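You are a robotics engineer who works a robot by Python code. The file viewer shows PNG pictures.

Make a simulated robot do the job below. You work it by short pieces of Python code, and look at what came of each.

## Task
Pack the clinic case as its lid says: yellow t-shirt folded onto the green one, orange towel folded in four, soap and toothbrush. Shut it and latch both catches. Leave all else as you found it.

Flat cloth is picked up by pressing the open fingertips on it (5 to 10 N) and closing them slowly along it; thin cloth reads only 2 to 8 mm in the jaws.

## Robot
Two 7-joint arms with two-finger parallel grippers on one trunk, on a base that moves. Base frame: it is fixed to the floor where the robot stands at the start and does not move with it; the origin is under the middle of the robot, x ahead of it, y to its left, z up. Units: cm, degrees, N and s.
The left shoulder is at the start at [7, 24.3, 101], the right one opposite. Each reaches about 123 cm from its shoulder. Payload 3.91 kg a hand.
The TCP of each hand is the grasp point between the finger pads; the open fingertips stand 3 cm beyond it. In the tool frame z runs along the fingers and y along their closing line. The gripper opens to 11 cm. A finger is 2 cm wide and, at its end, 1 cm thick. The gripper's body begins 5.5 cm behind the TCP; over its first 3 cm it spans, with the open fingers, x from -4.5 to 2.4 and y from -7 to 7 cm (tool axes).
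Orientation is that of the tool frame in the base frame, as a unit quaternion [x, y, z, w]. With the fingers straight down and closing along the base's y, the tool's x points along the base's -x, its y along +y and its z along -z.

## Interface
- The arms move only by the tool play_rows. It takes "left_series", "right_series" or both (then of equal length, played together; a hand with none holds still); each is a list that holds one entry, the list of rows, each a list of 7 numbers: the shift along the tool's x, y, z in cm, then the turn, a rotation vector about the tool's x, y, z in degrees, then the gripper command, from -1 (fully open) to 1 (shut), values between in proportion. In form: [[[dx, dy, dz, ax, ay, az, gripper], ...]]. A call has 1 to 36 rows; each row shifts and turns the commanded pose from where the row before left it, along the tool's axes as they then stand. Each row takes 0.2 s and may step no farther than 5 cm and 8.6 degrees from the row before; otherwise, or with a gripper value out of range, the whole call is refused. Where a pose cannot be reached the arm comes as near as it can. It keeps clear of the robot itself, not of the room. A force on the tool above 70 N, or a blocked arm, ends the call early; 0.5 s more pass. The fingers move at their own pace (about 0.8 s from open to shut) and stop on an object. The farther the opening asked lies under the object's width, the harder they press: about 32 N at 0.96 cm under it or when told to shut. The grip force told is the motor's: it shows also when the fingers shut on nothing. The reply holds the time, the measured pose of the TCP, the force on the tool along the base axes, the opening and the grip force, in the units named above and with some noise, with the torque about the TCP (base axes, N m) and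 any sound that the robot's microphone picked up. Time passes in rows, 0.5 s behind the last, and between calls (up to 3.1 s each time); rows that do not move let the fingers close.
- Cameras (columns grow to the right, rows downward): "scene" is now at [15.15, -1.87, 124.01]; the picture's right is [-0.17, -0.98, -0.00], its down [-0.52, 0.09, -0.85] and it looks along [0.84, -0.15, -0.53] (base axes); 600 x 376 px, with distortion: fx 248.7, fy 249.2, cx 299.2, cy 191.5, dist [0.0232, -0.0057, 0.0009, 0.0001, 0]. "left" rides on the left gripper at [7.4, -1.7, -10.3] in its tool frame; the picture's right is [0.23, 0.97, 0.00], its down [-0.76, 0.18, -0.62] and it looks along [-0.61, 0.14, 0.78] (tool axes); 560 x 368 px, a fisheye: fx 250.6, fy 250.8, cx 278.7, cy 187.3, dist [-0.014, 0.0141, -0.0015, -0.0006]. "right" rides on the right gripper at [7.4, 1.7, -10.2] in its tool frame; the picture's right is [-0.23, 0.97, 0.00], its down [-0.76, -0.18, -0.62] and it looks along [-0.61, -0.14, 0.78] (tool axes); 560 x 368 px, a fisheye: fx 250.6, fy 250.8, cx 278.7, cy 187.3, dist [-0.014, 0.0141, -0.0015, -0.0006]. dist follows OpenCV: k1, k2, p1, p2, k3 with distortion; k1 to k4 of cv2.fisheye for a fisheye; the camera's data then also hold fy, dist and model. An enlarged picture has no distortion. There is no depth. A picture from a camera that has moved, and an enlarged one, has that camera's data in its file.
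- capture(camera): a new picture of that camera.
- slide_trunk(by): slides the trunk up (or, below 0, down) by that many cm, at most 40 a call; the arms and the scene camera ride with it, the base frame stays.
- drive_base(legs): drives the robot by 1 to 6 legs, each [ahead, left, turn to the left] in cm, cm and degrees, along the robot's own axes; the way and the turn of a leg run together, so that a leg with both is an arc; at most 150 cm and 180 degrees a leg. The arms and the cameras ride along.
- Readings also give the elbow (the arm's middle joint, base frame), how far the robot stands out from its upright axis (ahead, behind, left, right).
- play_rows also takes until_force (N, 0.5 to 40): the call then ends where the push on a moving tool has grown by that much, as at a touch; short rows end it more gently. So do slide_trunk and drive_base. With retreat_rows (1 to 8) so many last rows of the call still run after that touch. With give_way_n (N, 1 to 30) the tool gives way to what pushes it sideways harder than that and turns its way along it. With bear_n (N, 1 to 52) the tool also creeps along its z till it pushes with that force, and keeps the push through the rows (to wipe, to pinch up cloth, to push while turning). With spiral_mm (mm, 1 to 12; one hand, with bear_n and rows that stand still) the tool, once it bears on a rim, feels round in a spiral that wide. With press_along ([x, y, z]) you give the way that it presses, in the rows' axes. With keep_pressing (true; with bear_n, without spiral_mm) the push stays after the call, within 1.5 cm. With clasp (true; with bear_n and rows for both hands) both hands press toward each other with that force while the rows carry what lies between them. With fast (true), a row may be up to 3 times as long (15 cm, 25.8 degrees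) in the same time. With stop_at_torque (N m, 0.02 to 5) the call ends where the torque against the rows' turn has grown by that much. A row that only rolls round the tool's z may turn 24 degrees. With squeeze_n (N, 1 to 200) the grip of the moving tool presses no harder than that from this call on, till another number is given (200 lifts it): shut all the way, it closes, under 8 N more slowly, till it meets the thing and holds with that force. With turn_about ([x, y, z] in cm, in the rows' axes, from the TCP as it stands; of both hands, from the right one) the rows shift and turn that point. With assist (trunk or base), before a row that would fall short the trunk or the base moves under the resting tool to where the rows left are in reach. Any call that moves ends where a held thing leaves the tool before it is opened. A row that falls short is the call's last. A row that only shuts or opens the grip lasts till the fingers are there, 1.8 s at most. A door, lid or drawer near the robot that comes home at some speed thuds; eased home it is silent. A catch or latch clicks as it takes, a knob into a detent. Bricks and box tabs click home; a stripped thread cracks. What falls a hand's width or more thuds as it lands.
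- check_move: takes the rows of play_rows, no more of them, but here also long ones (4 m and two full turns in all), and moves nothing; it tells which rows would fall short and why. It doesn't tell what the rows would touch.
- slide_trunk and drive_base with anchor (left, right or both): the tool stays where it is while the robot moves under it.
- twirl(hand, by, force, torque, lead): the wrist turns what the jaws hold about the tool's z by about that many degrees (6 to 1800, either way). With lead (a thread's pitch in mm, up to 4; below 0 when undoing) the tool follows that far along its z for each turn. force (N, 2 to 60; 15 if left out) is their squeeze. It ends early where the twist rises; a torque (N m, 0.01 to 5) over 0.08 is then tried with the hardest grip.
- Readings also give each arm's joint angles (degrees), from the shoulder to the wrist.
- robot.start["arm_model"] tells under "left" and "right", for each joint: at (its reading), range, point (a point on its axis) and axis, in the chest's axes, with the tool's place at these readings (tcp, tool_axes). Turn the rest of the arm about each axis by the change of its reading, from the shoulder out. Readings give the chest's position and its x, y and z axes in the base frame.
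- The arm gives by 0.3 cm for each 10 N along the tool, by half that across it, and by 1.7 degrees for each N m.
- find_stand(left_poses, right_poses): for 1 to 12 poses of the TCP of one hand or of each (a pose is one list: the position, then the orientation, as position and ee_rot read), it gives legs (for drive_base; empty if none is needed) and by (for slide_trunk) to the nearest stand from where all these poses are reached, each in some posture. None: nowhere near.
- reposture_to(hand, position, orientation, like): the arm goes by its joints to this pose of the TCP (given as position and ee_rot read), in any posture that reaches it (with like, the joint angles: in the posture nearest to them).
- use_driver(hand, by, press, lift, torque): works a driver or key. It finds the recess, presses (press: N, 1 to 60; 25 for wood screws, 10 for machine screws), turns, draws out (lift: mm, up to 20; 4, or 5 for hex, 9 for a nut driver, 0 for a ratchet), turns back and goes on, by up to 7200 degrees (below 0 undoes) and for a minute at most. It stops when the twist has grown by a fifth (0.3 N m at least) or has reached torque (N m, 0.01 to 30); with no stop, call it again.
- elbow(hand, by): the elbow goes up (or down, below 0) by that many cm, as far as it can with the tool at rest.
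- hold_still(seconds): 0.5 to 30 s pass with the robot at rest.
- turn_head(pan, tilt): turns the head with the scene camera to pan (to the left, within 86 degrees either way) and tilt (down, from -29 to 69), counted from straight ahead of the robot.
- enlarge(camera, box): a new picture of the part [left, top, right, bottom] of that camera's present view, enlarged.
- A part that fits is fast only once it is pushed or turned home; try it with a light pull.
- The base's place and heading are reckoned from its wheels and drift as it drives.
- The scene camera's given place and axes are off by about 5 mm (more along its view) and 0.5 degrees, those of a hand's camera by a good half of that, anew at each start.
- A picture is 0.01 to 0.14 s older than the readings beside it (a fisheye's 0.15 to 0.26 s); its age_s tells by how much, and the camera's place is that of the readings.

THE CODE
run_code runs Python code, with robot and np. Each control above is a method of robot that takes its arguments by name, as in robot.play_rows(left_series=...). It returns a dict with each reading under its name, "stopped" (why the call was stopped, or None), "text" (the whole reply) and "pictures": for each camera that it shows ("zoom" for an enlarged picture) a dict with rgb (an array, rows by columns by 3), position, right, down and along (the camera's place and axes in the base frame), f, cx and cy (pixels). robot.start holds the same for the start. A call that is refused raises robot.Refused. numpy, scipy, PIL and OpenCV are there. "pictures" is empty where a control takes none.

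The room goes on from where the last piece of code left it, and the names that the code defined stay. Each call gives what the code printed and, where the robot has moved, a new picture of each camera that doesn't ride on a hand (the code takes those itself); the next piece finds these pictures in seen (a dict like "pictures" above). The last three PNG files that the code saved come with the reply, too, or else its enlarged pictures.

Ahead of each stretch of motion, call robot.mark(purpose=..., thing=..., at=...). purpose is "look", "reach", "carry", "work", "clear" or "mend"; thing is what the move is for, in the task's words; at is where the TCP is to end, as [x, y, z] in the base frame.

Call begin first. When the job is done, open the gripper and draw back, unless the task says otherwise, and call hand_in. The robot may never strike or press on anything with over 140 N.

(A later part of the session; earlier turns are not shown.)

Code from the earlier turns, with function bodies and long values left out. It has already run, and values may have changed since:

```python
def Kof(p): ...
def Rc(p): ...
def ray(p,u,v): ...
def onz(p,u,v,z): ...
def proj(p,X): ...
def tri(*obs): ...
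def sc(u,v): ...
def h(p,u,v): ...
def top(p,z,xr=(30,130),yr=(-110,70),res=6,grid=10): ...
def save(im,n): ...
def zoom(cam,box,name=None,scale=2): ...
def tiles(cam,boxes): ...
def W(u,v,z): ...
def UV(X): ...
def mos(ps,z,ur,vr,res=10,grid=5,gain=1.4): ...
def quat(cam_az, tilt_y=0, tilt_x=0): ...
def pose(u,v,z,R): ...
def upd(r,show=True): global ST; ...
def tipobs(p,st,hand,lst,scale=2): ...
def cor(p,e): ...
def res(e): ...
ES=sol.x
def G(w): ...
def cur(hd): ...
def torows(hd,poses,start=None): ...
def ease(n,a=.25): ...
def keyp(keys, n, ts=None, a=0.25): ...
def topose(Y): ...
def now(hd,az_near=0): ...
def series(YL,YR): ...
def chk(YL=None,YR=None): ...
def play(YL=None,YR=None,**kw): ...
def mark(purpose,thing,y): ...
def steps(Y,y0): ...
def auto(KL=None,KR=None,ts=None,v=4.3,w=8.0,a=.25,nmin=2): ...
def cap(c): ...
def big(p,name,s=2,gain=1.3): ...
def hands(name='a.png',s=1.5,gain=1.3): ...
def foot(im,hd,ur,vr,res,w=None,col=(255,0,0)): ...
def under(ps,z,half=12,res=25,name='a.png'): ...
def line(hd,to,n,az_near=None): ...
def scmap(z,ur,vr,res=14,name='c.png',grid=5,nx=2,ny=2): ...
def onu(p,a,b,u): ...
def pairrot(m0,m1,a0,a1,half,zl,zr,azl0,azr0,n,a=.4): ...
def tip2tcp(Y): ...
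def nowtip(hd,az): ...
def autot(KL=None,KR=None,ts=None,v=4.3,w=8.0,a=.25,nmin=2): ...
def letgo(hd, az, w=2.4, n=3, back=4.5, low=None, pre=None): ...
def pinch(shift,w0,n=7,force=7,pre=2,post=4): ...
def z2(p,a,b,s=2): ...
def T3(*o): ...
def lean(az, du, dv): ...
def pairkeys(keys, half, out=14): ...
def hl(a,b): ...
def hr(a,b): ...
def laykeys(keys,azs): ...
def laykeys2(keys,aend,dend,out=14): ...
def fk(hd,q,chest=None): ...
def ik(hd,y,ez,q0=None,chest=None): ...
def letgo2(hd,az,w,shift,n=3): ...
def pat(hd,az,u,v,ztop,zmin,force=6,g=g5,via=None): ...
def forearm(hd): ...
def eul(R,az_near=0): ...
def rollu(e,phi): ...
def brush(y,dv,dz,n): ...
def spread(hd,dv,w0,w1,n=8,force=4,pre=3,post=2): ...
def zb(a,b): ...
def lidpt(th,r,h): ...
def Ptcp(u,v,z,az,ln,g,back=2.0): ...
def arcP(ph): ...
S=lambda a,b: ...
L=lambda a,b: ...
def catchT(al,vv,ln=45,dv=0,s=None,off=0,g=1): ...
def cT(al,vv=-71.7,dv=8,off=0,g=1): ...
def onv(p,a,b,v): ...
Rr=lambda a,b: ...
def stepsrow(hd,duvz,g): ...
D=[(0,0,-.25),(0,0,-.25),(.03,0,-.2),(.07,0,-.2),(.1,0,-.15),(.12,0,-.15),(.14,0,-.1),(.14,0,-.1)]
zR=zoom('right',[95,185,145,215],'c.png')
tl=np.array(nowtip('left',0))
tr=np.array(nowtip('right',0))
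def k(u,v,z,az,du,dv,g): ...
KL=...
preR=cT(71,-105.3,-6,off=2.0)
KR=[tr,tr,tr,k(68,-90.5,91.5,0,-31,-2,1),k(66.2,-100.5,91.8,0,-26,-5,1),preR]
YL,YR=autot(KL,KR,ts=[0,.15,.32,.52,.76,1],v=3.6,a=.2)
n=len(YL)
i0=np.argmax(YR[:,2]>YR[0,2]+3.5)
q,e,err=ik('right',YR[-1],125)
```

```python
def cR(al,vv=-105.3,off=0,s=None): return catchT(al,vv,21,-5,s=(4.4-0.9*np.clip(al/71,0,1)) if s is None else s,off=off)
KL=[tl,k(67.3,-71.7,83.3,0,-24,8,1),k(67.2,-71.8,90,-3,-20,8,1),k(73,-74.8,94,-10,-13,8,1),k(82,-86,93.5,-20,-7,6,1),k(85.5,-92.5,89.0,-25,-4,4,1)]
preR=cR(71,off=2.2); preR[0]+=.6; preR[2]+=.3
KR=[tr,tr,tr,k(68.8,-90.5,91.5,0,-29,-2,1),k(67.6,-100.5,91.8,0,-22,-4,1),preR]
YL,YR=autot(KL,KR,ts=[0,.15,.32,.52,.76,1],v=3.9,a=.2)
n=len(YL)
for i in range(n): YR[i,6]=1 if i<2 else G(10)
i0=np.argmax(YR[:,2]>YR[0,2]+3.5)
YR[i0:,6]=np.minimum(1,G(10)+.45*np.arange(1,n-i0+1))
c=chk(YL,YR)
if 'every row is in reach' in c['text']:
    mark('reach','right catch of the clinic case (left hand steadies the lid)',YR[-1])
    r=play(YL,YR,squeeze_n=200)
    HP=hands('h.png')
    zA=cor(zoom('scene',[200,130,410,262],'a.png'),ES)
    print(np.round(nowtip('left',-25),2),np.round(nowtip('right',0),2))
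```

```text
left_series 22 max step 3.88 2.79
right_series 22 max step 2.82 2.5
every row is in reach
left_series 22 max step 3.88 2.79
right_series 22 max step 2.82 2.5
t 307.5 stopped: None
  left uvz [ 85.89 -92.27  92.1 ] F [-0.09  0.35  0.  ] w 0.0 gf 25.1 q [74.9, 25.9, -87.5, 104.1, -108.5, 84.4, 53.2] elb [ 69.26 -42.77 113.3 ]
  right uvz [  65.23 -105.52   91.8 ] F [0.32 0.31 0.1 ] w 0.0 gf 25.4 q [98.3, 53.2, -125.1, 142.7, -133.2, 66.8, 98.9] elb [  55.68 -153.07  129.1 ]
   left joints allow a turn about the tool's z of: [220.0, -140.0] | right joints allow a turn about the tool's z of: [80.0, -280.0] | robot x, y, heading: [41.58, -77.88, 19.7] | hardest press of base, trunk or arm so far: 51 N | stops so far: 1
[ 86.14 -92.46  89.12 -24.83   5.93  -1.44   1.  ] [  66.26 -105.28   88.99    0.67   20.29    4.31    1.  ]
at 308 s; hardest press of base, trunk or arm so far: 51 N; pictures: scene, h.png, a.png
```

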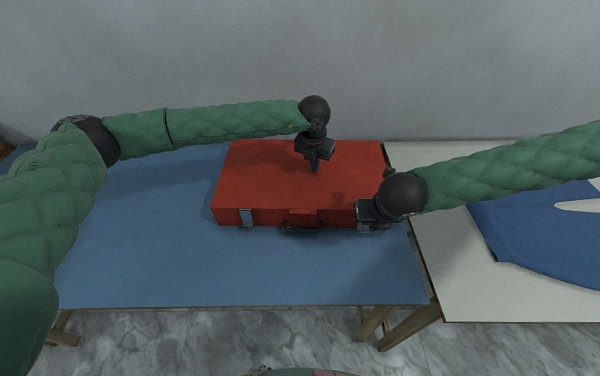

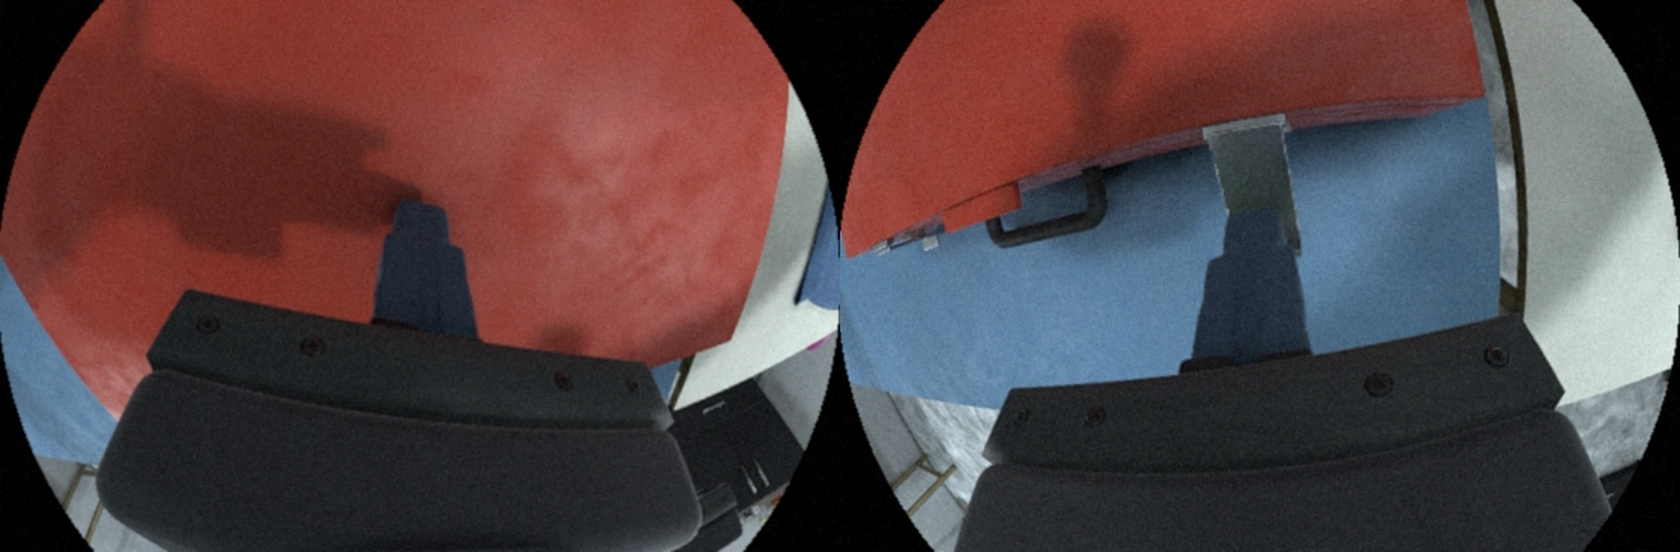

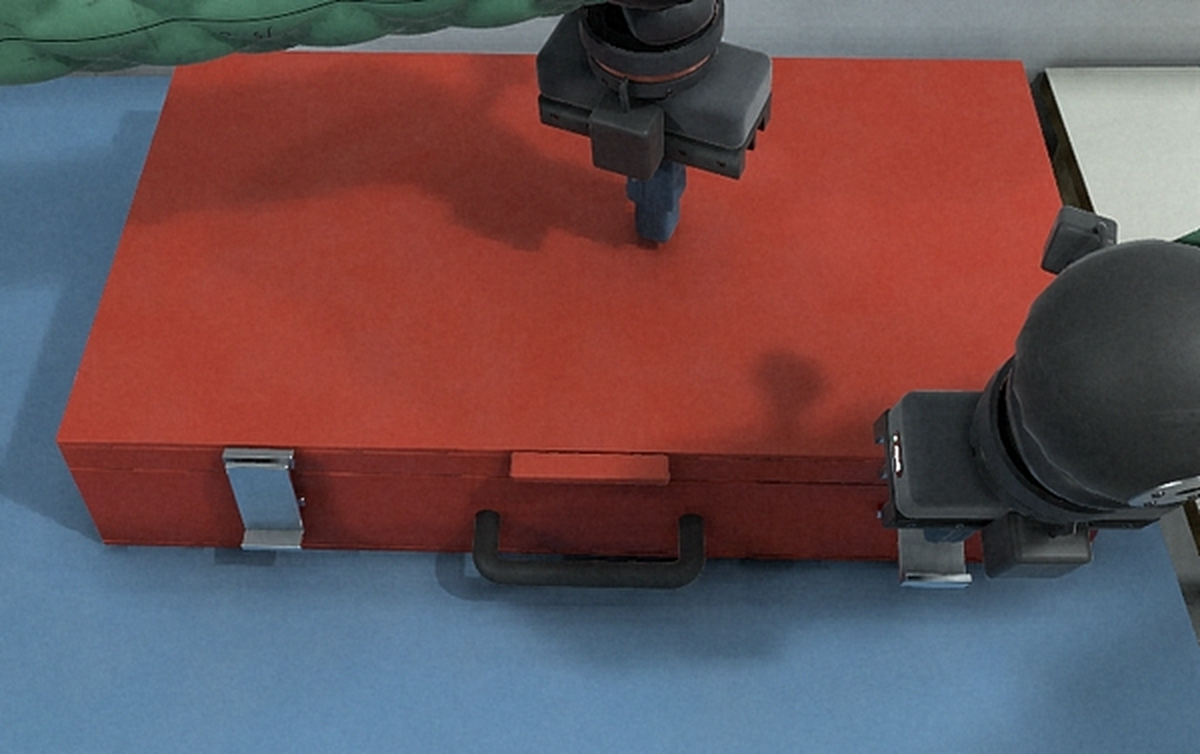

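```python
zR=zoom('right',[225,60,325,160],'c.png')
print('block top in',UV(onz(*hr(1204,128),87.75)),UV(onz(*hr(1283,116),87.75)))
print('block top out',UV(onz(*hr(1206,137),87.75)),UV(onz(*hr(1285,125),87.75)))
print('lid front edge (scene)',UV(onz(*z2(zA,58,441),88.0)),UV(onz(*z2(zA,860,457),88.0)),'back',UV(onz(*z2(zA,1022,61),88.0)))
print('lip (scene)',UV(onz(*z2(zA,903,576),86.9)),UV(onz(*z2(zA,971,578),86.9)))
```

```text
block top in [  70.63 -103.51   87.75] [  70.47 -106.97   87.75]
block top out [  70.22 -103.52   87.75] [  70.07 -106.99   87.75]
lid front edge (scene) [ 72.07 -61.25  88.  ] [  70.89 -102.08   88.  ] back [ 102.4  -116.76   88.  ]
lip (scene) [  64.61 -103.49   86.9 ] [  64.49 -106.75   86.9 ]
at 308 s; hardest press of base, trunk or arm so far: 51 N; pictures: c.png
```

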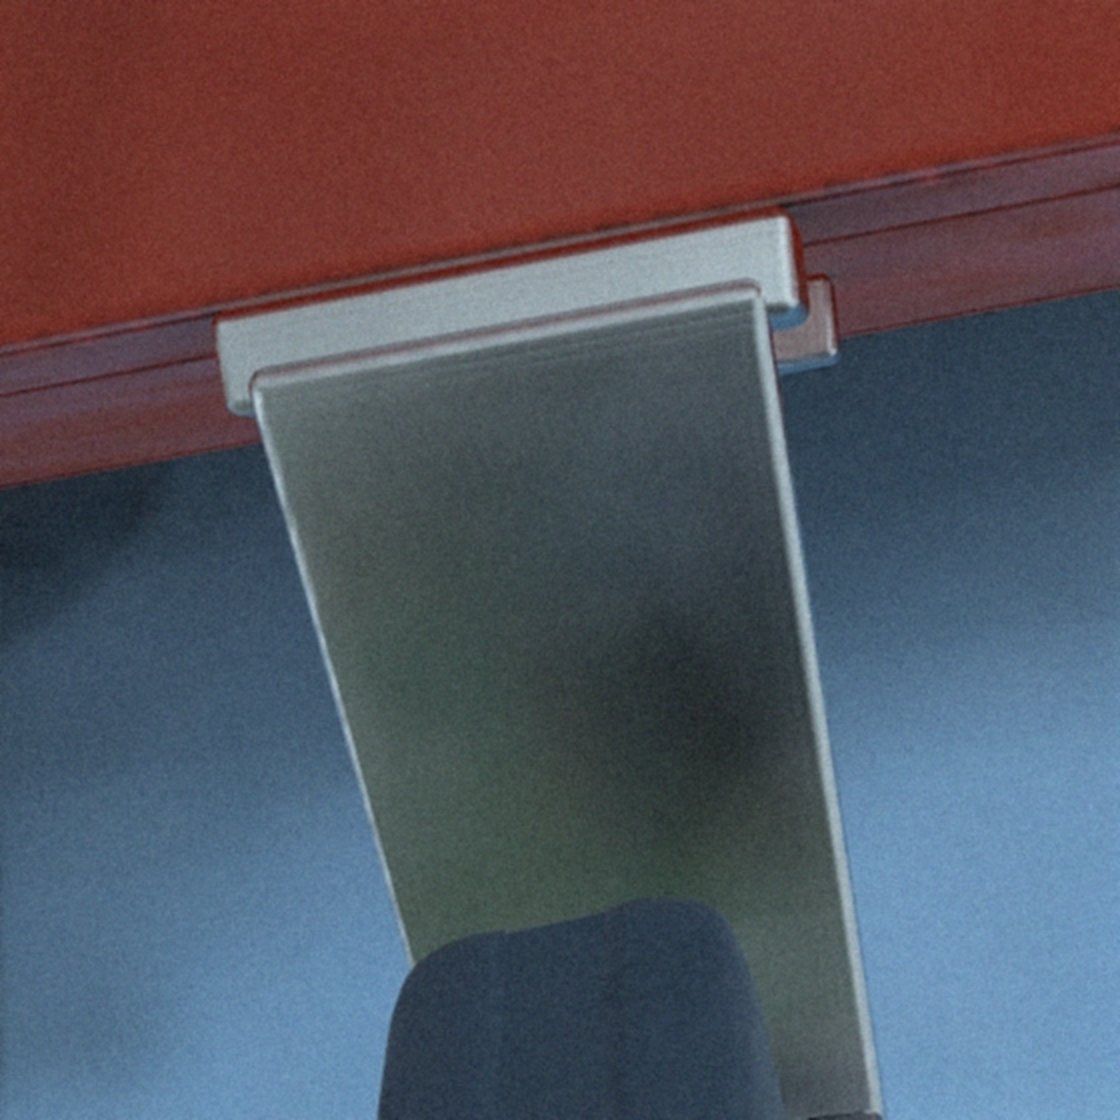

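```python
y=np.array(now('left',-25)); y[2]-=1.1
mark('work','lid of the clinic case (hold it down)',y)
rows=[[0,0,d,0,0,0,1] for d in (.4,.4,.2,0,0,0,0)]
r=upd(robot.play_rows(left_series=[rows],bear_n=30,keep_pressing=True))
if r['stopped'] is None and np.array(r['left_ft_force'])[2]>18:
    PV=np.array([70.0,87.7])
    sA=lambda al: np.interp(al,[0,12,30,71],[5.4,5.2,4.5,3.6])
    T=[cR(71,-105.25,off=1.2,s=3.6),cR(71,-105.25,off=.1,s=3.6)]+[cR(a,-105.25,s=sA(a)) for a in (62,53,44,35,27,20,14,9,5,2,0)]+[cR(0,-105.25,off=-o,s=5.45) for o in (.25,.45,.65,.8)]
    YR=tip2tcp(T); print(np.round(np.array(T)[:,:3],2))
    mark('work','right catch of the clinic case',YR[-1])
    r=play(None,YR,until_force=28)
    print(np.round(nowtip('right',0),2))
HP=hands('h.png')
zR=zoom('right',[215,70,335,190],'c.png')
```

```text
t 309.1 stopped: None
  left uvz [ 86.05 -92.35  91.1 ] F [-5.11  5.39 29.7 ] w 0.0 gf 25.2 q [74.3, 25.4, -87.9, 102.8, -108.8, 84.2, 52.5] elb [ 69.32 -43.21 112.7 ]
  right uvz [  65.17 -105.52   91.78] F [0.32 0.31 0.  ] w 0.0 gf 25.4 q [98.2, 53.3, -125.2, 142.4, -133.0, 66.5, 98.6] elb [  55.65 -153.16  129.  ]
   left joints allow a turn about the tool's z of: [220.0, -140.0] | robot x, y, heading: [41.58, -77.87, 19.7] | hardest press of base, trunk or arm so far: 51 N | stops so far: 1
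[[  66.11 -105.25   87.93]
 [  66.47 -105.25   86.89]
 [  66.47 -105.25   86.25]
 [  66.49 -105.25   85.72]
 [  66.6  -105.25   85.15]
 [  66.82 -105.25   84.57]
 [  67.09 -105.25   84.  ]
 [  67.38 -105.25   83.45]
 [  67.72 -105.25   82.99]
 [  68.08 -105.25   82.69]
 [  68.39 -105.25   82.5 ]
 [  68.64 -105.25   82.38]
 [  68.82 -105.25   82.3 ]
 [  69.07 -105.25   82.25]
 [  69.27 -105.25   82.25]
 [  69.47 -105.25   82.25]
 [  69.62 -105.25   82.25]]
right_series 17 max step 1.1 0.96
t 313.5 stopped: None
  left uvz [ 86.37 -92.4   91.12] F [ 4.91  2.52 29.6 ] w 0.0 gf 25.6 q [74.3, 25.4, -87.7, 102.7, -109.4, 84.0, 52.5] elb [ 69.32 -43.21 112.5 ]
  right uvz [  68.04 -105.48   85.16] F [-15.17   0.54   0.8 ] w 0.0 gf 25.0 q [89.7, 52.3, -123.0, 135.6, -137.6, 63.5, 96.4] elb [  56.42 -152.48  123.8 ]
   right joints allow a turn about the tool's z of: [90.0, -280.0] | robot x, y, heading: [41.58, -77.88, 19.7] | hardest press of base, trunk or arm so far: 51 N | stops so far: 1
[  69.05 -105.21   82.35    0.57   19.94    4.98    1.  ]
at 314 s; hardest press of base, trunk or arm so far: 51 N; pictures: scene, h.png, c.png
```

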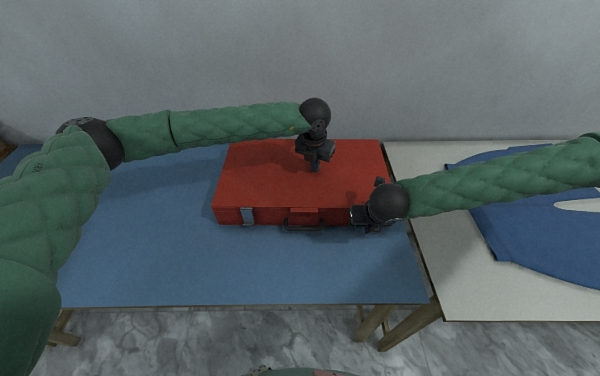

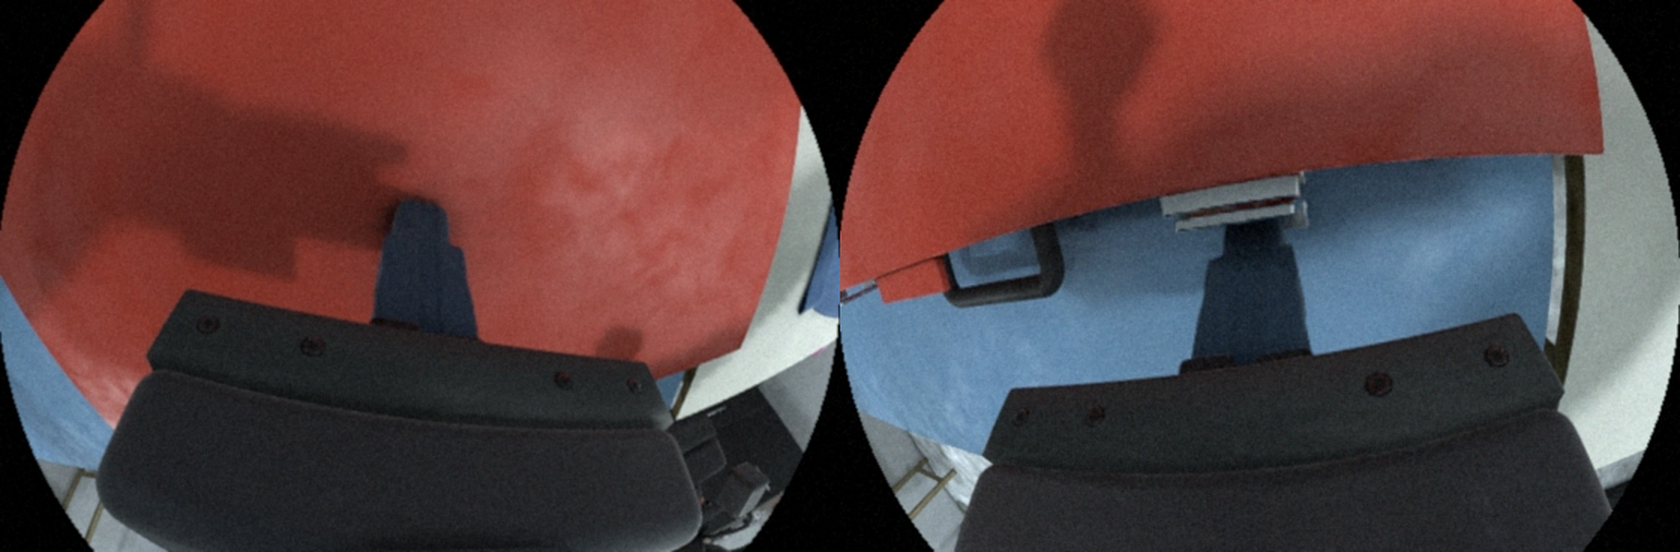

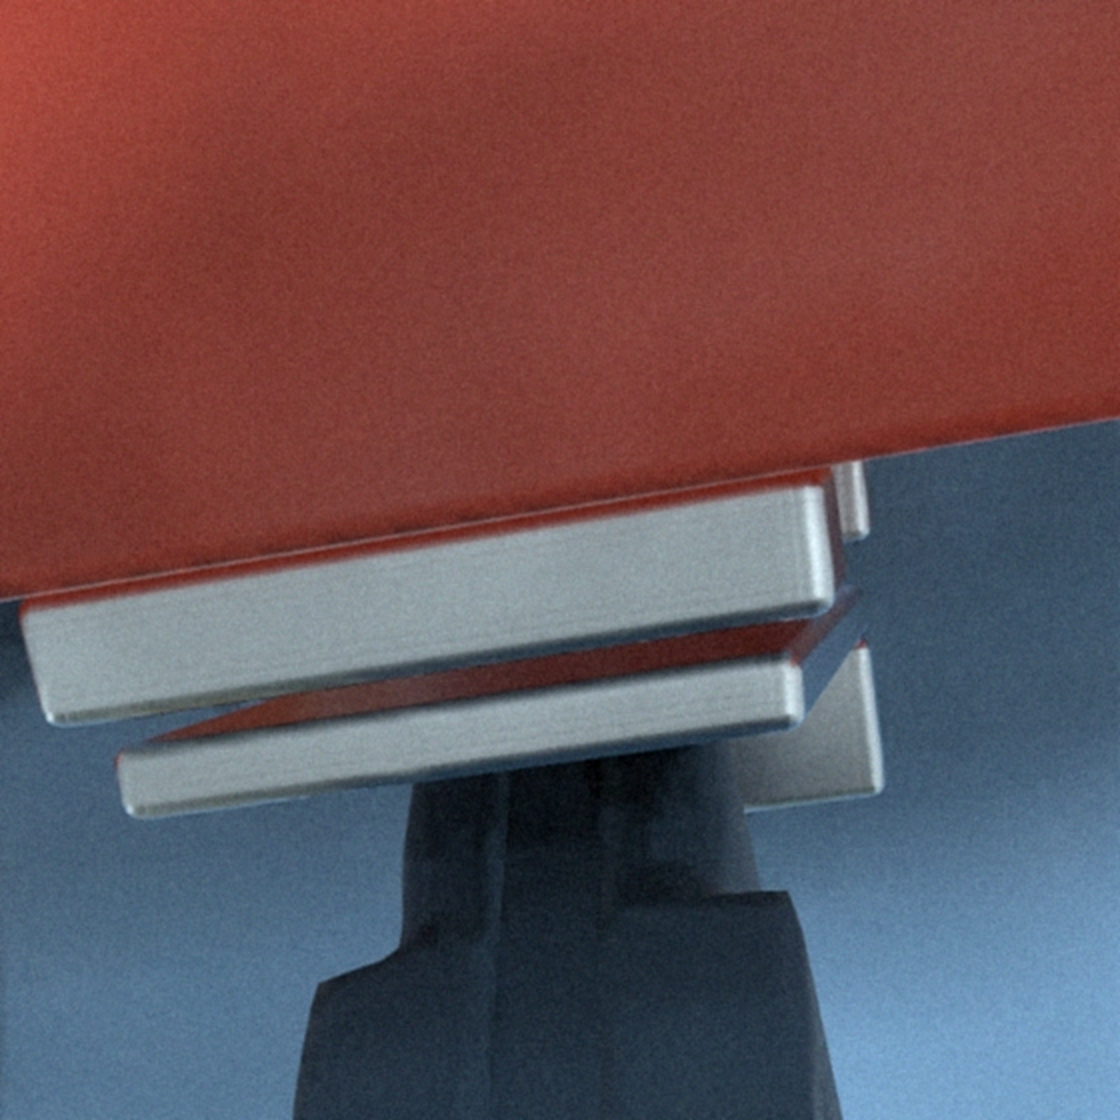

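```python
D=[(.1,0,-.2),(.14,0,-.2),(.14,0,-.15),(.14,0,-.1),(.14,0,-.1),(.12,0,-.05)]
r=upd(robot.play_rows(right_series=[[stepsrow('right',d,1) for d in D]],until_force=20))
print(np.round(nowtip('right',0),2))
zR=zoom('right',[215,70,335,190],'c.png')
zA=cor(zoom('scene',[200,130,410,262],'a.png'),ES)
```

```text
t 315.1 stopped: None
  left uvz [ 86.53 -92.39  91.12] F [11.46  2.77 31.4 ] w 0.0 gf 24.7 q [74.2, 25.3, -87.8, 102.5, -109.9, 83.7, 52.4] elb [ 69.29 -43.31 112.6 ]
  right uvz [  68.58 -105.42   84.68] F [-21.27   0.66  10.3 ] w 0.0 gf 25.4 q [89.5, 51.9, -123.2, 134.5, -137.4, 62.6, 96.3] elb [  56.74 -152.17  123.8 ]
   right joints allow a turn about the tool's z of: [90.0, -280.0] | robot x, y, heading: [41.58, -77.87, 19.7] | heard: click | hardest press of base, trunk or arm so far: 51 N | stops so far: 1
[  69.58 -105.14   81.87    0.3    19.6     5.2     1.  ]
at 315 s; hardest press of base, trunk or arm so far: 51 N; pictures: scene, c.png, a.png
```

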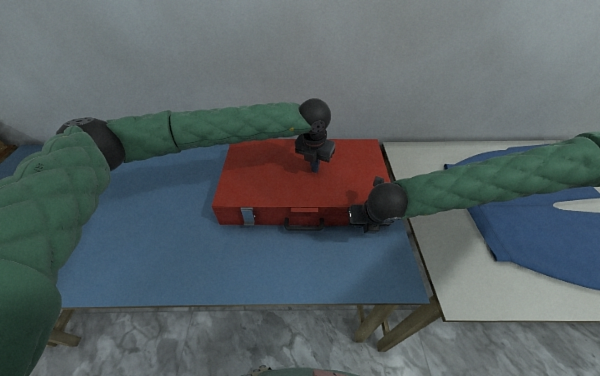

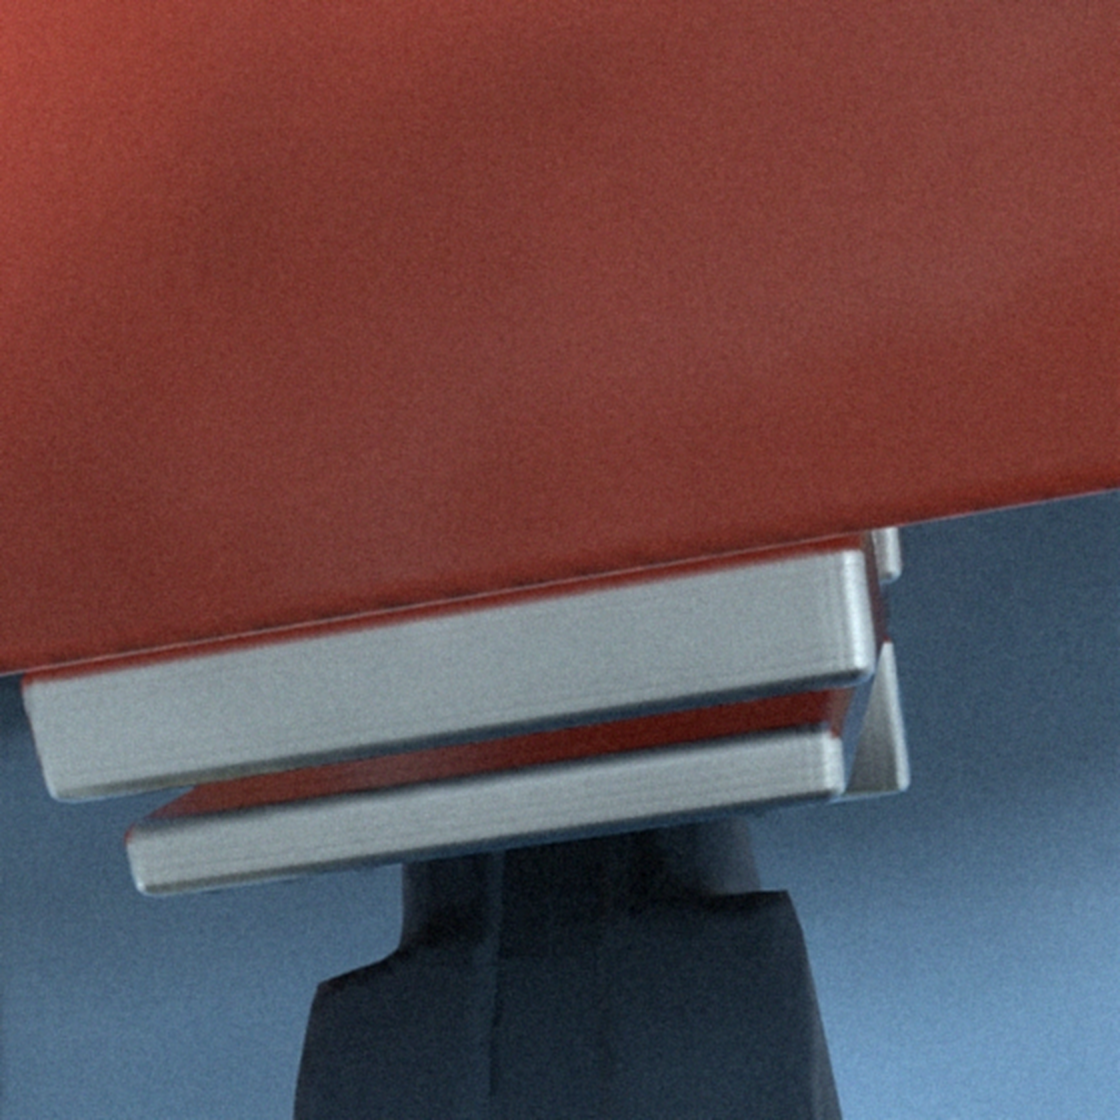

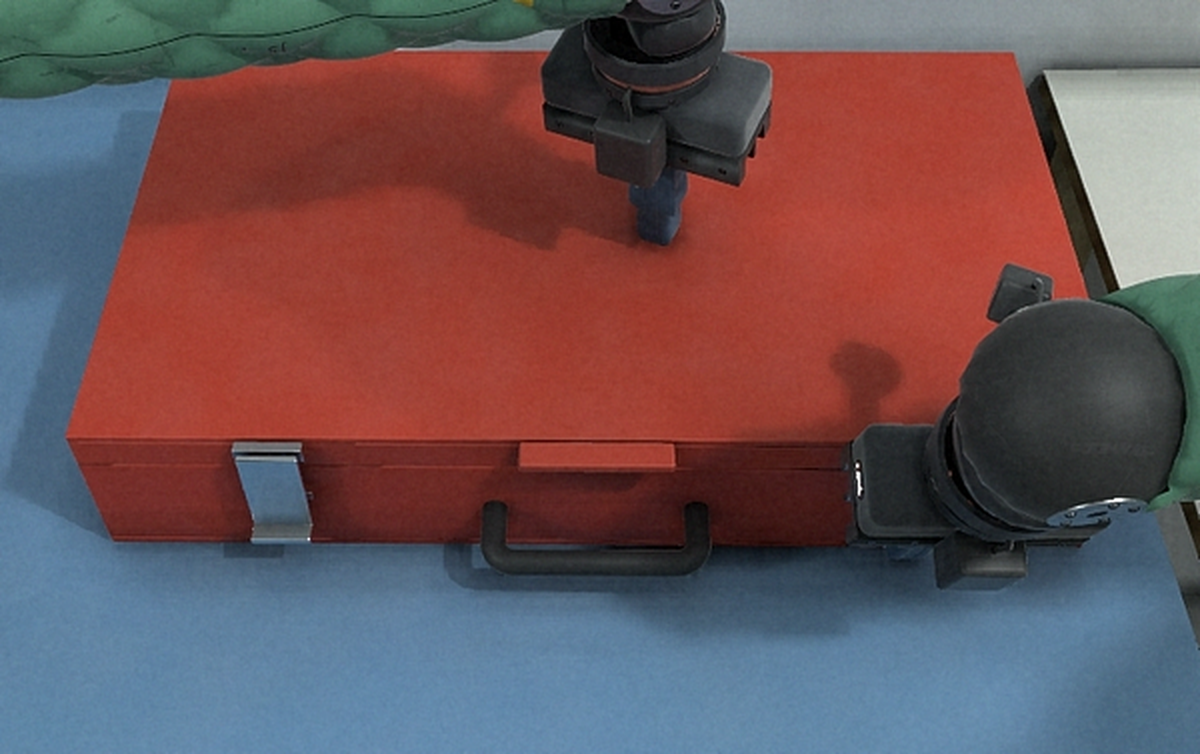

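```python
tl=np.array(nowtip('left',-25)); tr=np.array(nowtip('right',0))
l1=tl.copy(); l1[2]+=.3; l2=tl.copy(); l2[2]+=4; l2[1]+=1
KL=[tl,l1,l2,k(80,-74,100,-27,-4,4,-.2),k(73,-52,104,-30,0,0,-1)]
r1=tr.copy(); r1[0]-=1.5; r1[2]+=1.7
KR=[tr,r1,k(67.3,-106,89,2,-17,-4,1),k(70,-114,99,14,-8,-2,-.2),k(74,-124,104,28,0,0,-1)]
YL,YR=autot(KL,KR,ts=[0,.16,.36,.68,1],v=4.3,a=.22)
c=chk(YL,YR)
if 'every row is in reach' in c['text']:
    mark('clear','clinic case',YR[-1])
    r=play(YL,YR)
    zA=cor(zoom('scene',[200,130,410,262],'a.png'),ES)
    zS=cor(zoom('scene',[222,196,282,236],'b.png'),ES)
    zS2=cor(zoom('scene',[332,196,392,236],'c.png'),ES)
```

```text
left_series 23 max step 4.22 1.15
right_series 23 max step 2.49 2.89
every row is in reach
left_series 23 max step 4.22 1.15
right_series 23 max step 2.49 2.89
t 320.7 stopped: None
  left uvz [ 72.93 -51.89 105.48] F [-0.12  0.25  0.1 ] w 10.99 gf 0.0 q [79.0, 71.9, -79.6, 127.5, -92.2, 91.7, 25.1] elb [ 40.73 -12.87 123.4 ]
  right uvz [  74.28 -123.88  106.82] F [ 0.22  0.03 -0.1 ] w 10.99 gf 0.1 q [115.7, 70.3, -119.8, 126.5, -87.7, 79.8, 26.2] elb [  40.88 -161.45  134.1 ]
   left joints allow a turn about the tool's z of: [190.0, -140.0] | right joints allow a turn about the tool's z of: [140.0, -190.0] | robot x, y, heading: [41.58, -77.87, 19.7] | hardest press of base, trunk or arm so far: 51 N | stops so far: 1
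at 321 s; hardest press of base, trunk or arm so far: 51 N; pictures: scene, a.png, b.png, c.png
```

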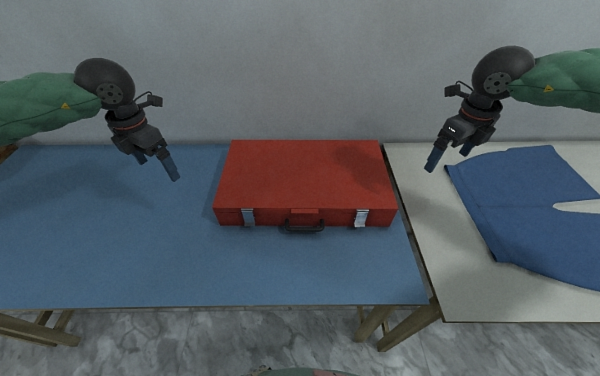

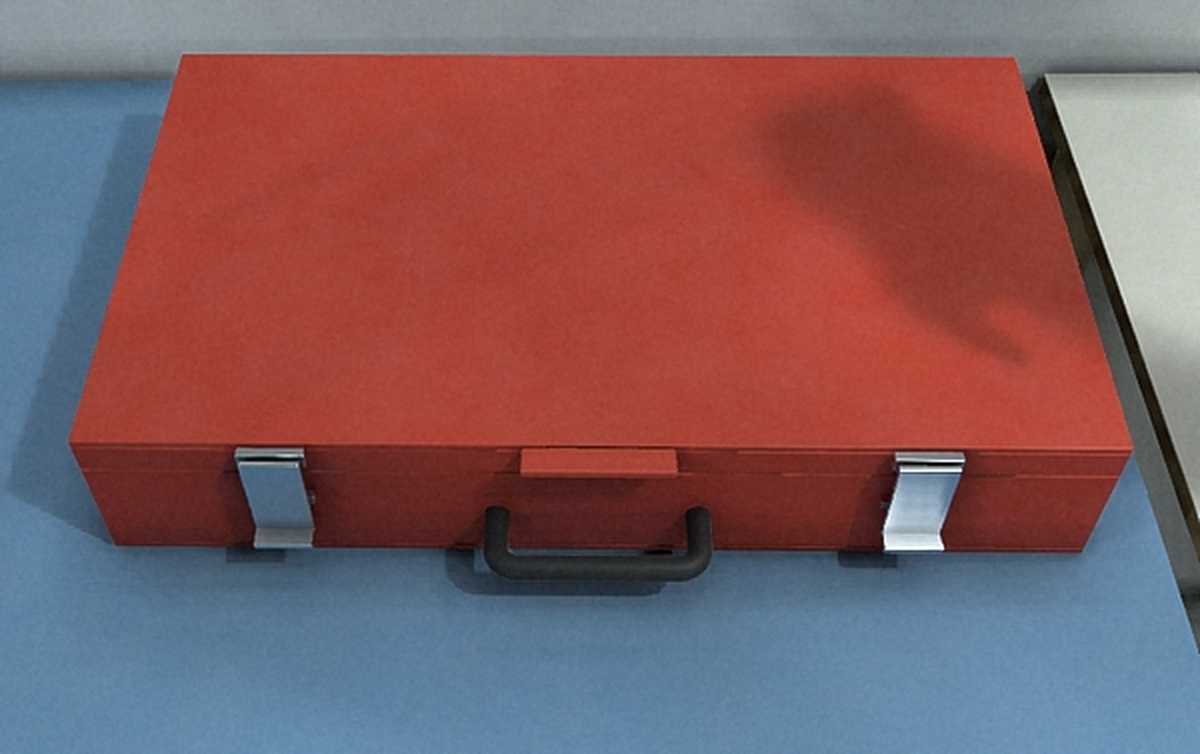

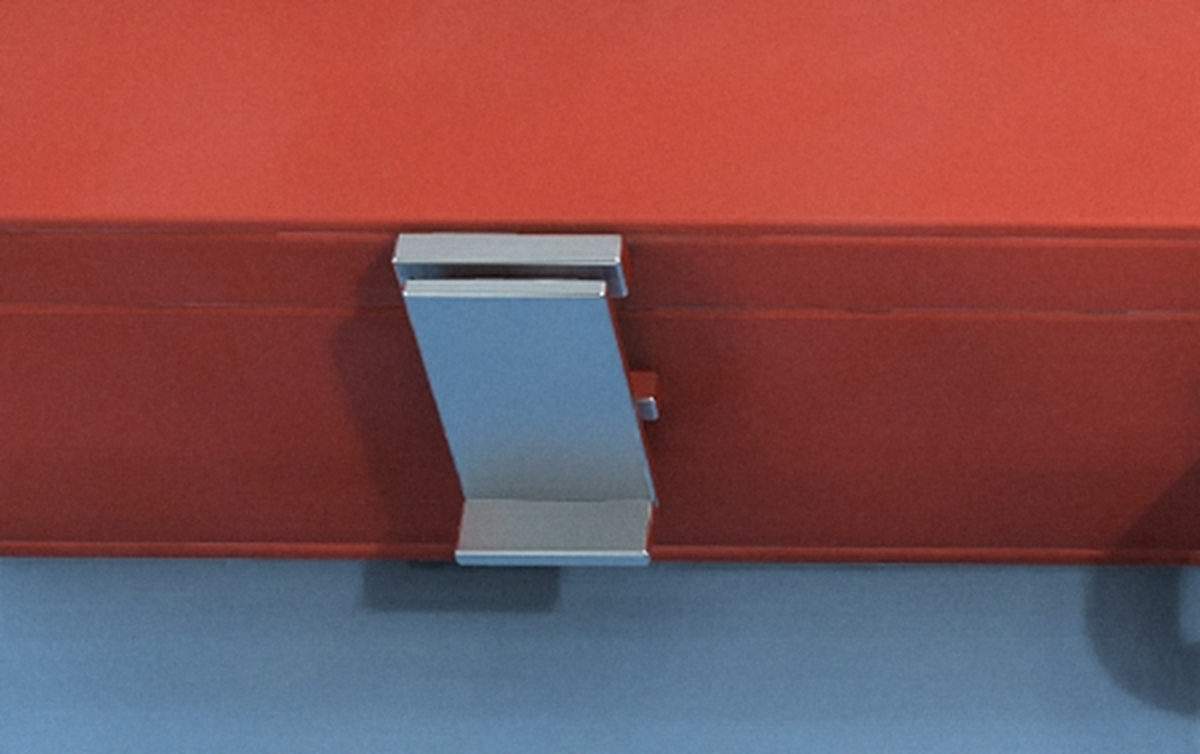

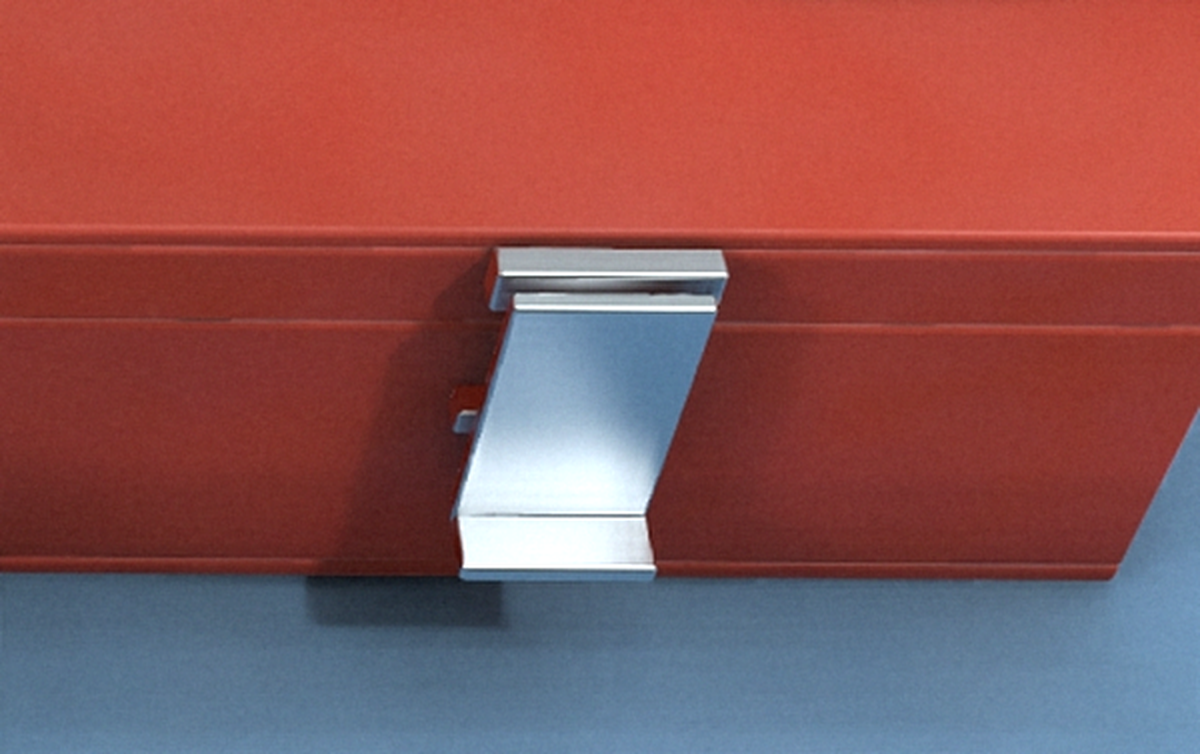

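```python
FL,FR=UV(onz(*z2(zA,69,441),88.0)),UV(onz(*z2(zA,1133,448),88.0)); print('front corners',FL,FR,'yaw',np.degrees(np.arctan2(FL[0]-FR[0],FL[1]-FR[1])))
for nm,zz,root,end in (('L',zS,(505,296),(558,501)),('R',zS2,(615,311),(553,515))):
    a=UV(onz(*z2(zz,*root),87.75)); o,d=ray(*z2(zz,*end))
    ts=np.linspace(70,95,2501); P=np.array([UV(o+t*d/np.linalg.norm(d)) for t in ts]); e=P[np.argmin(np.abs(P[:,2]-(87.75-5.7)))]
    print(nm,a,e,'angle off vertical',round(np.degrees(np.arctan2(a[0]-e[0],5.7)),1))
HP=hands('h.png')
```

```text
front corners [ 72.22 -61.43  88.  ] [  71.61 -116.09   88.  ] yaw 0.6316665084186923
L [ 70.73 -71.9   87.75] [ 70.7  -71.85  82.05] angle off vertical 0.3
R [  70.35 -105.58   87.75] [  70.34 -105.66   82.05] angle off vertical 0.1
at 321 s; hardest press of base, trunk or arm so far: 51 N; pictures: h.png
```

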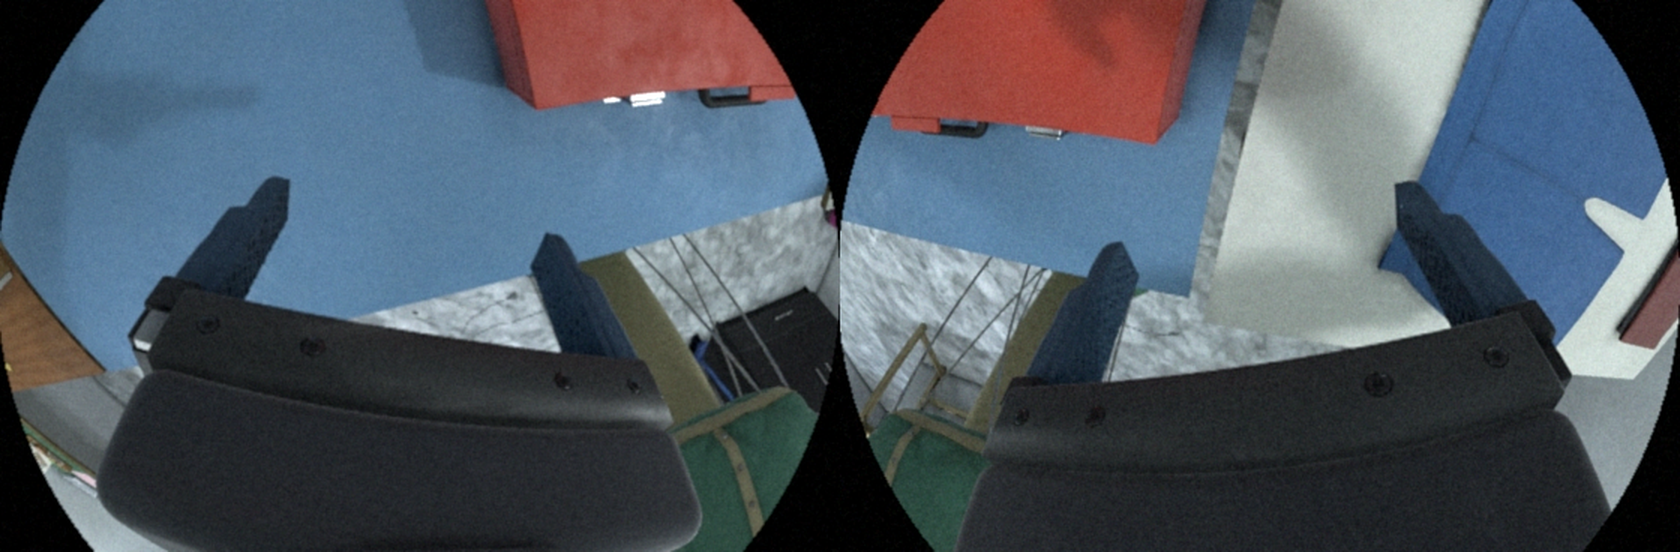

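Request:
hand_in()

```text
Handed in.
```

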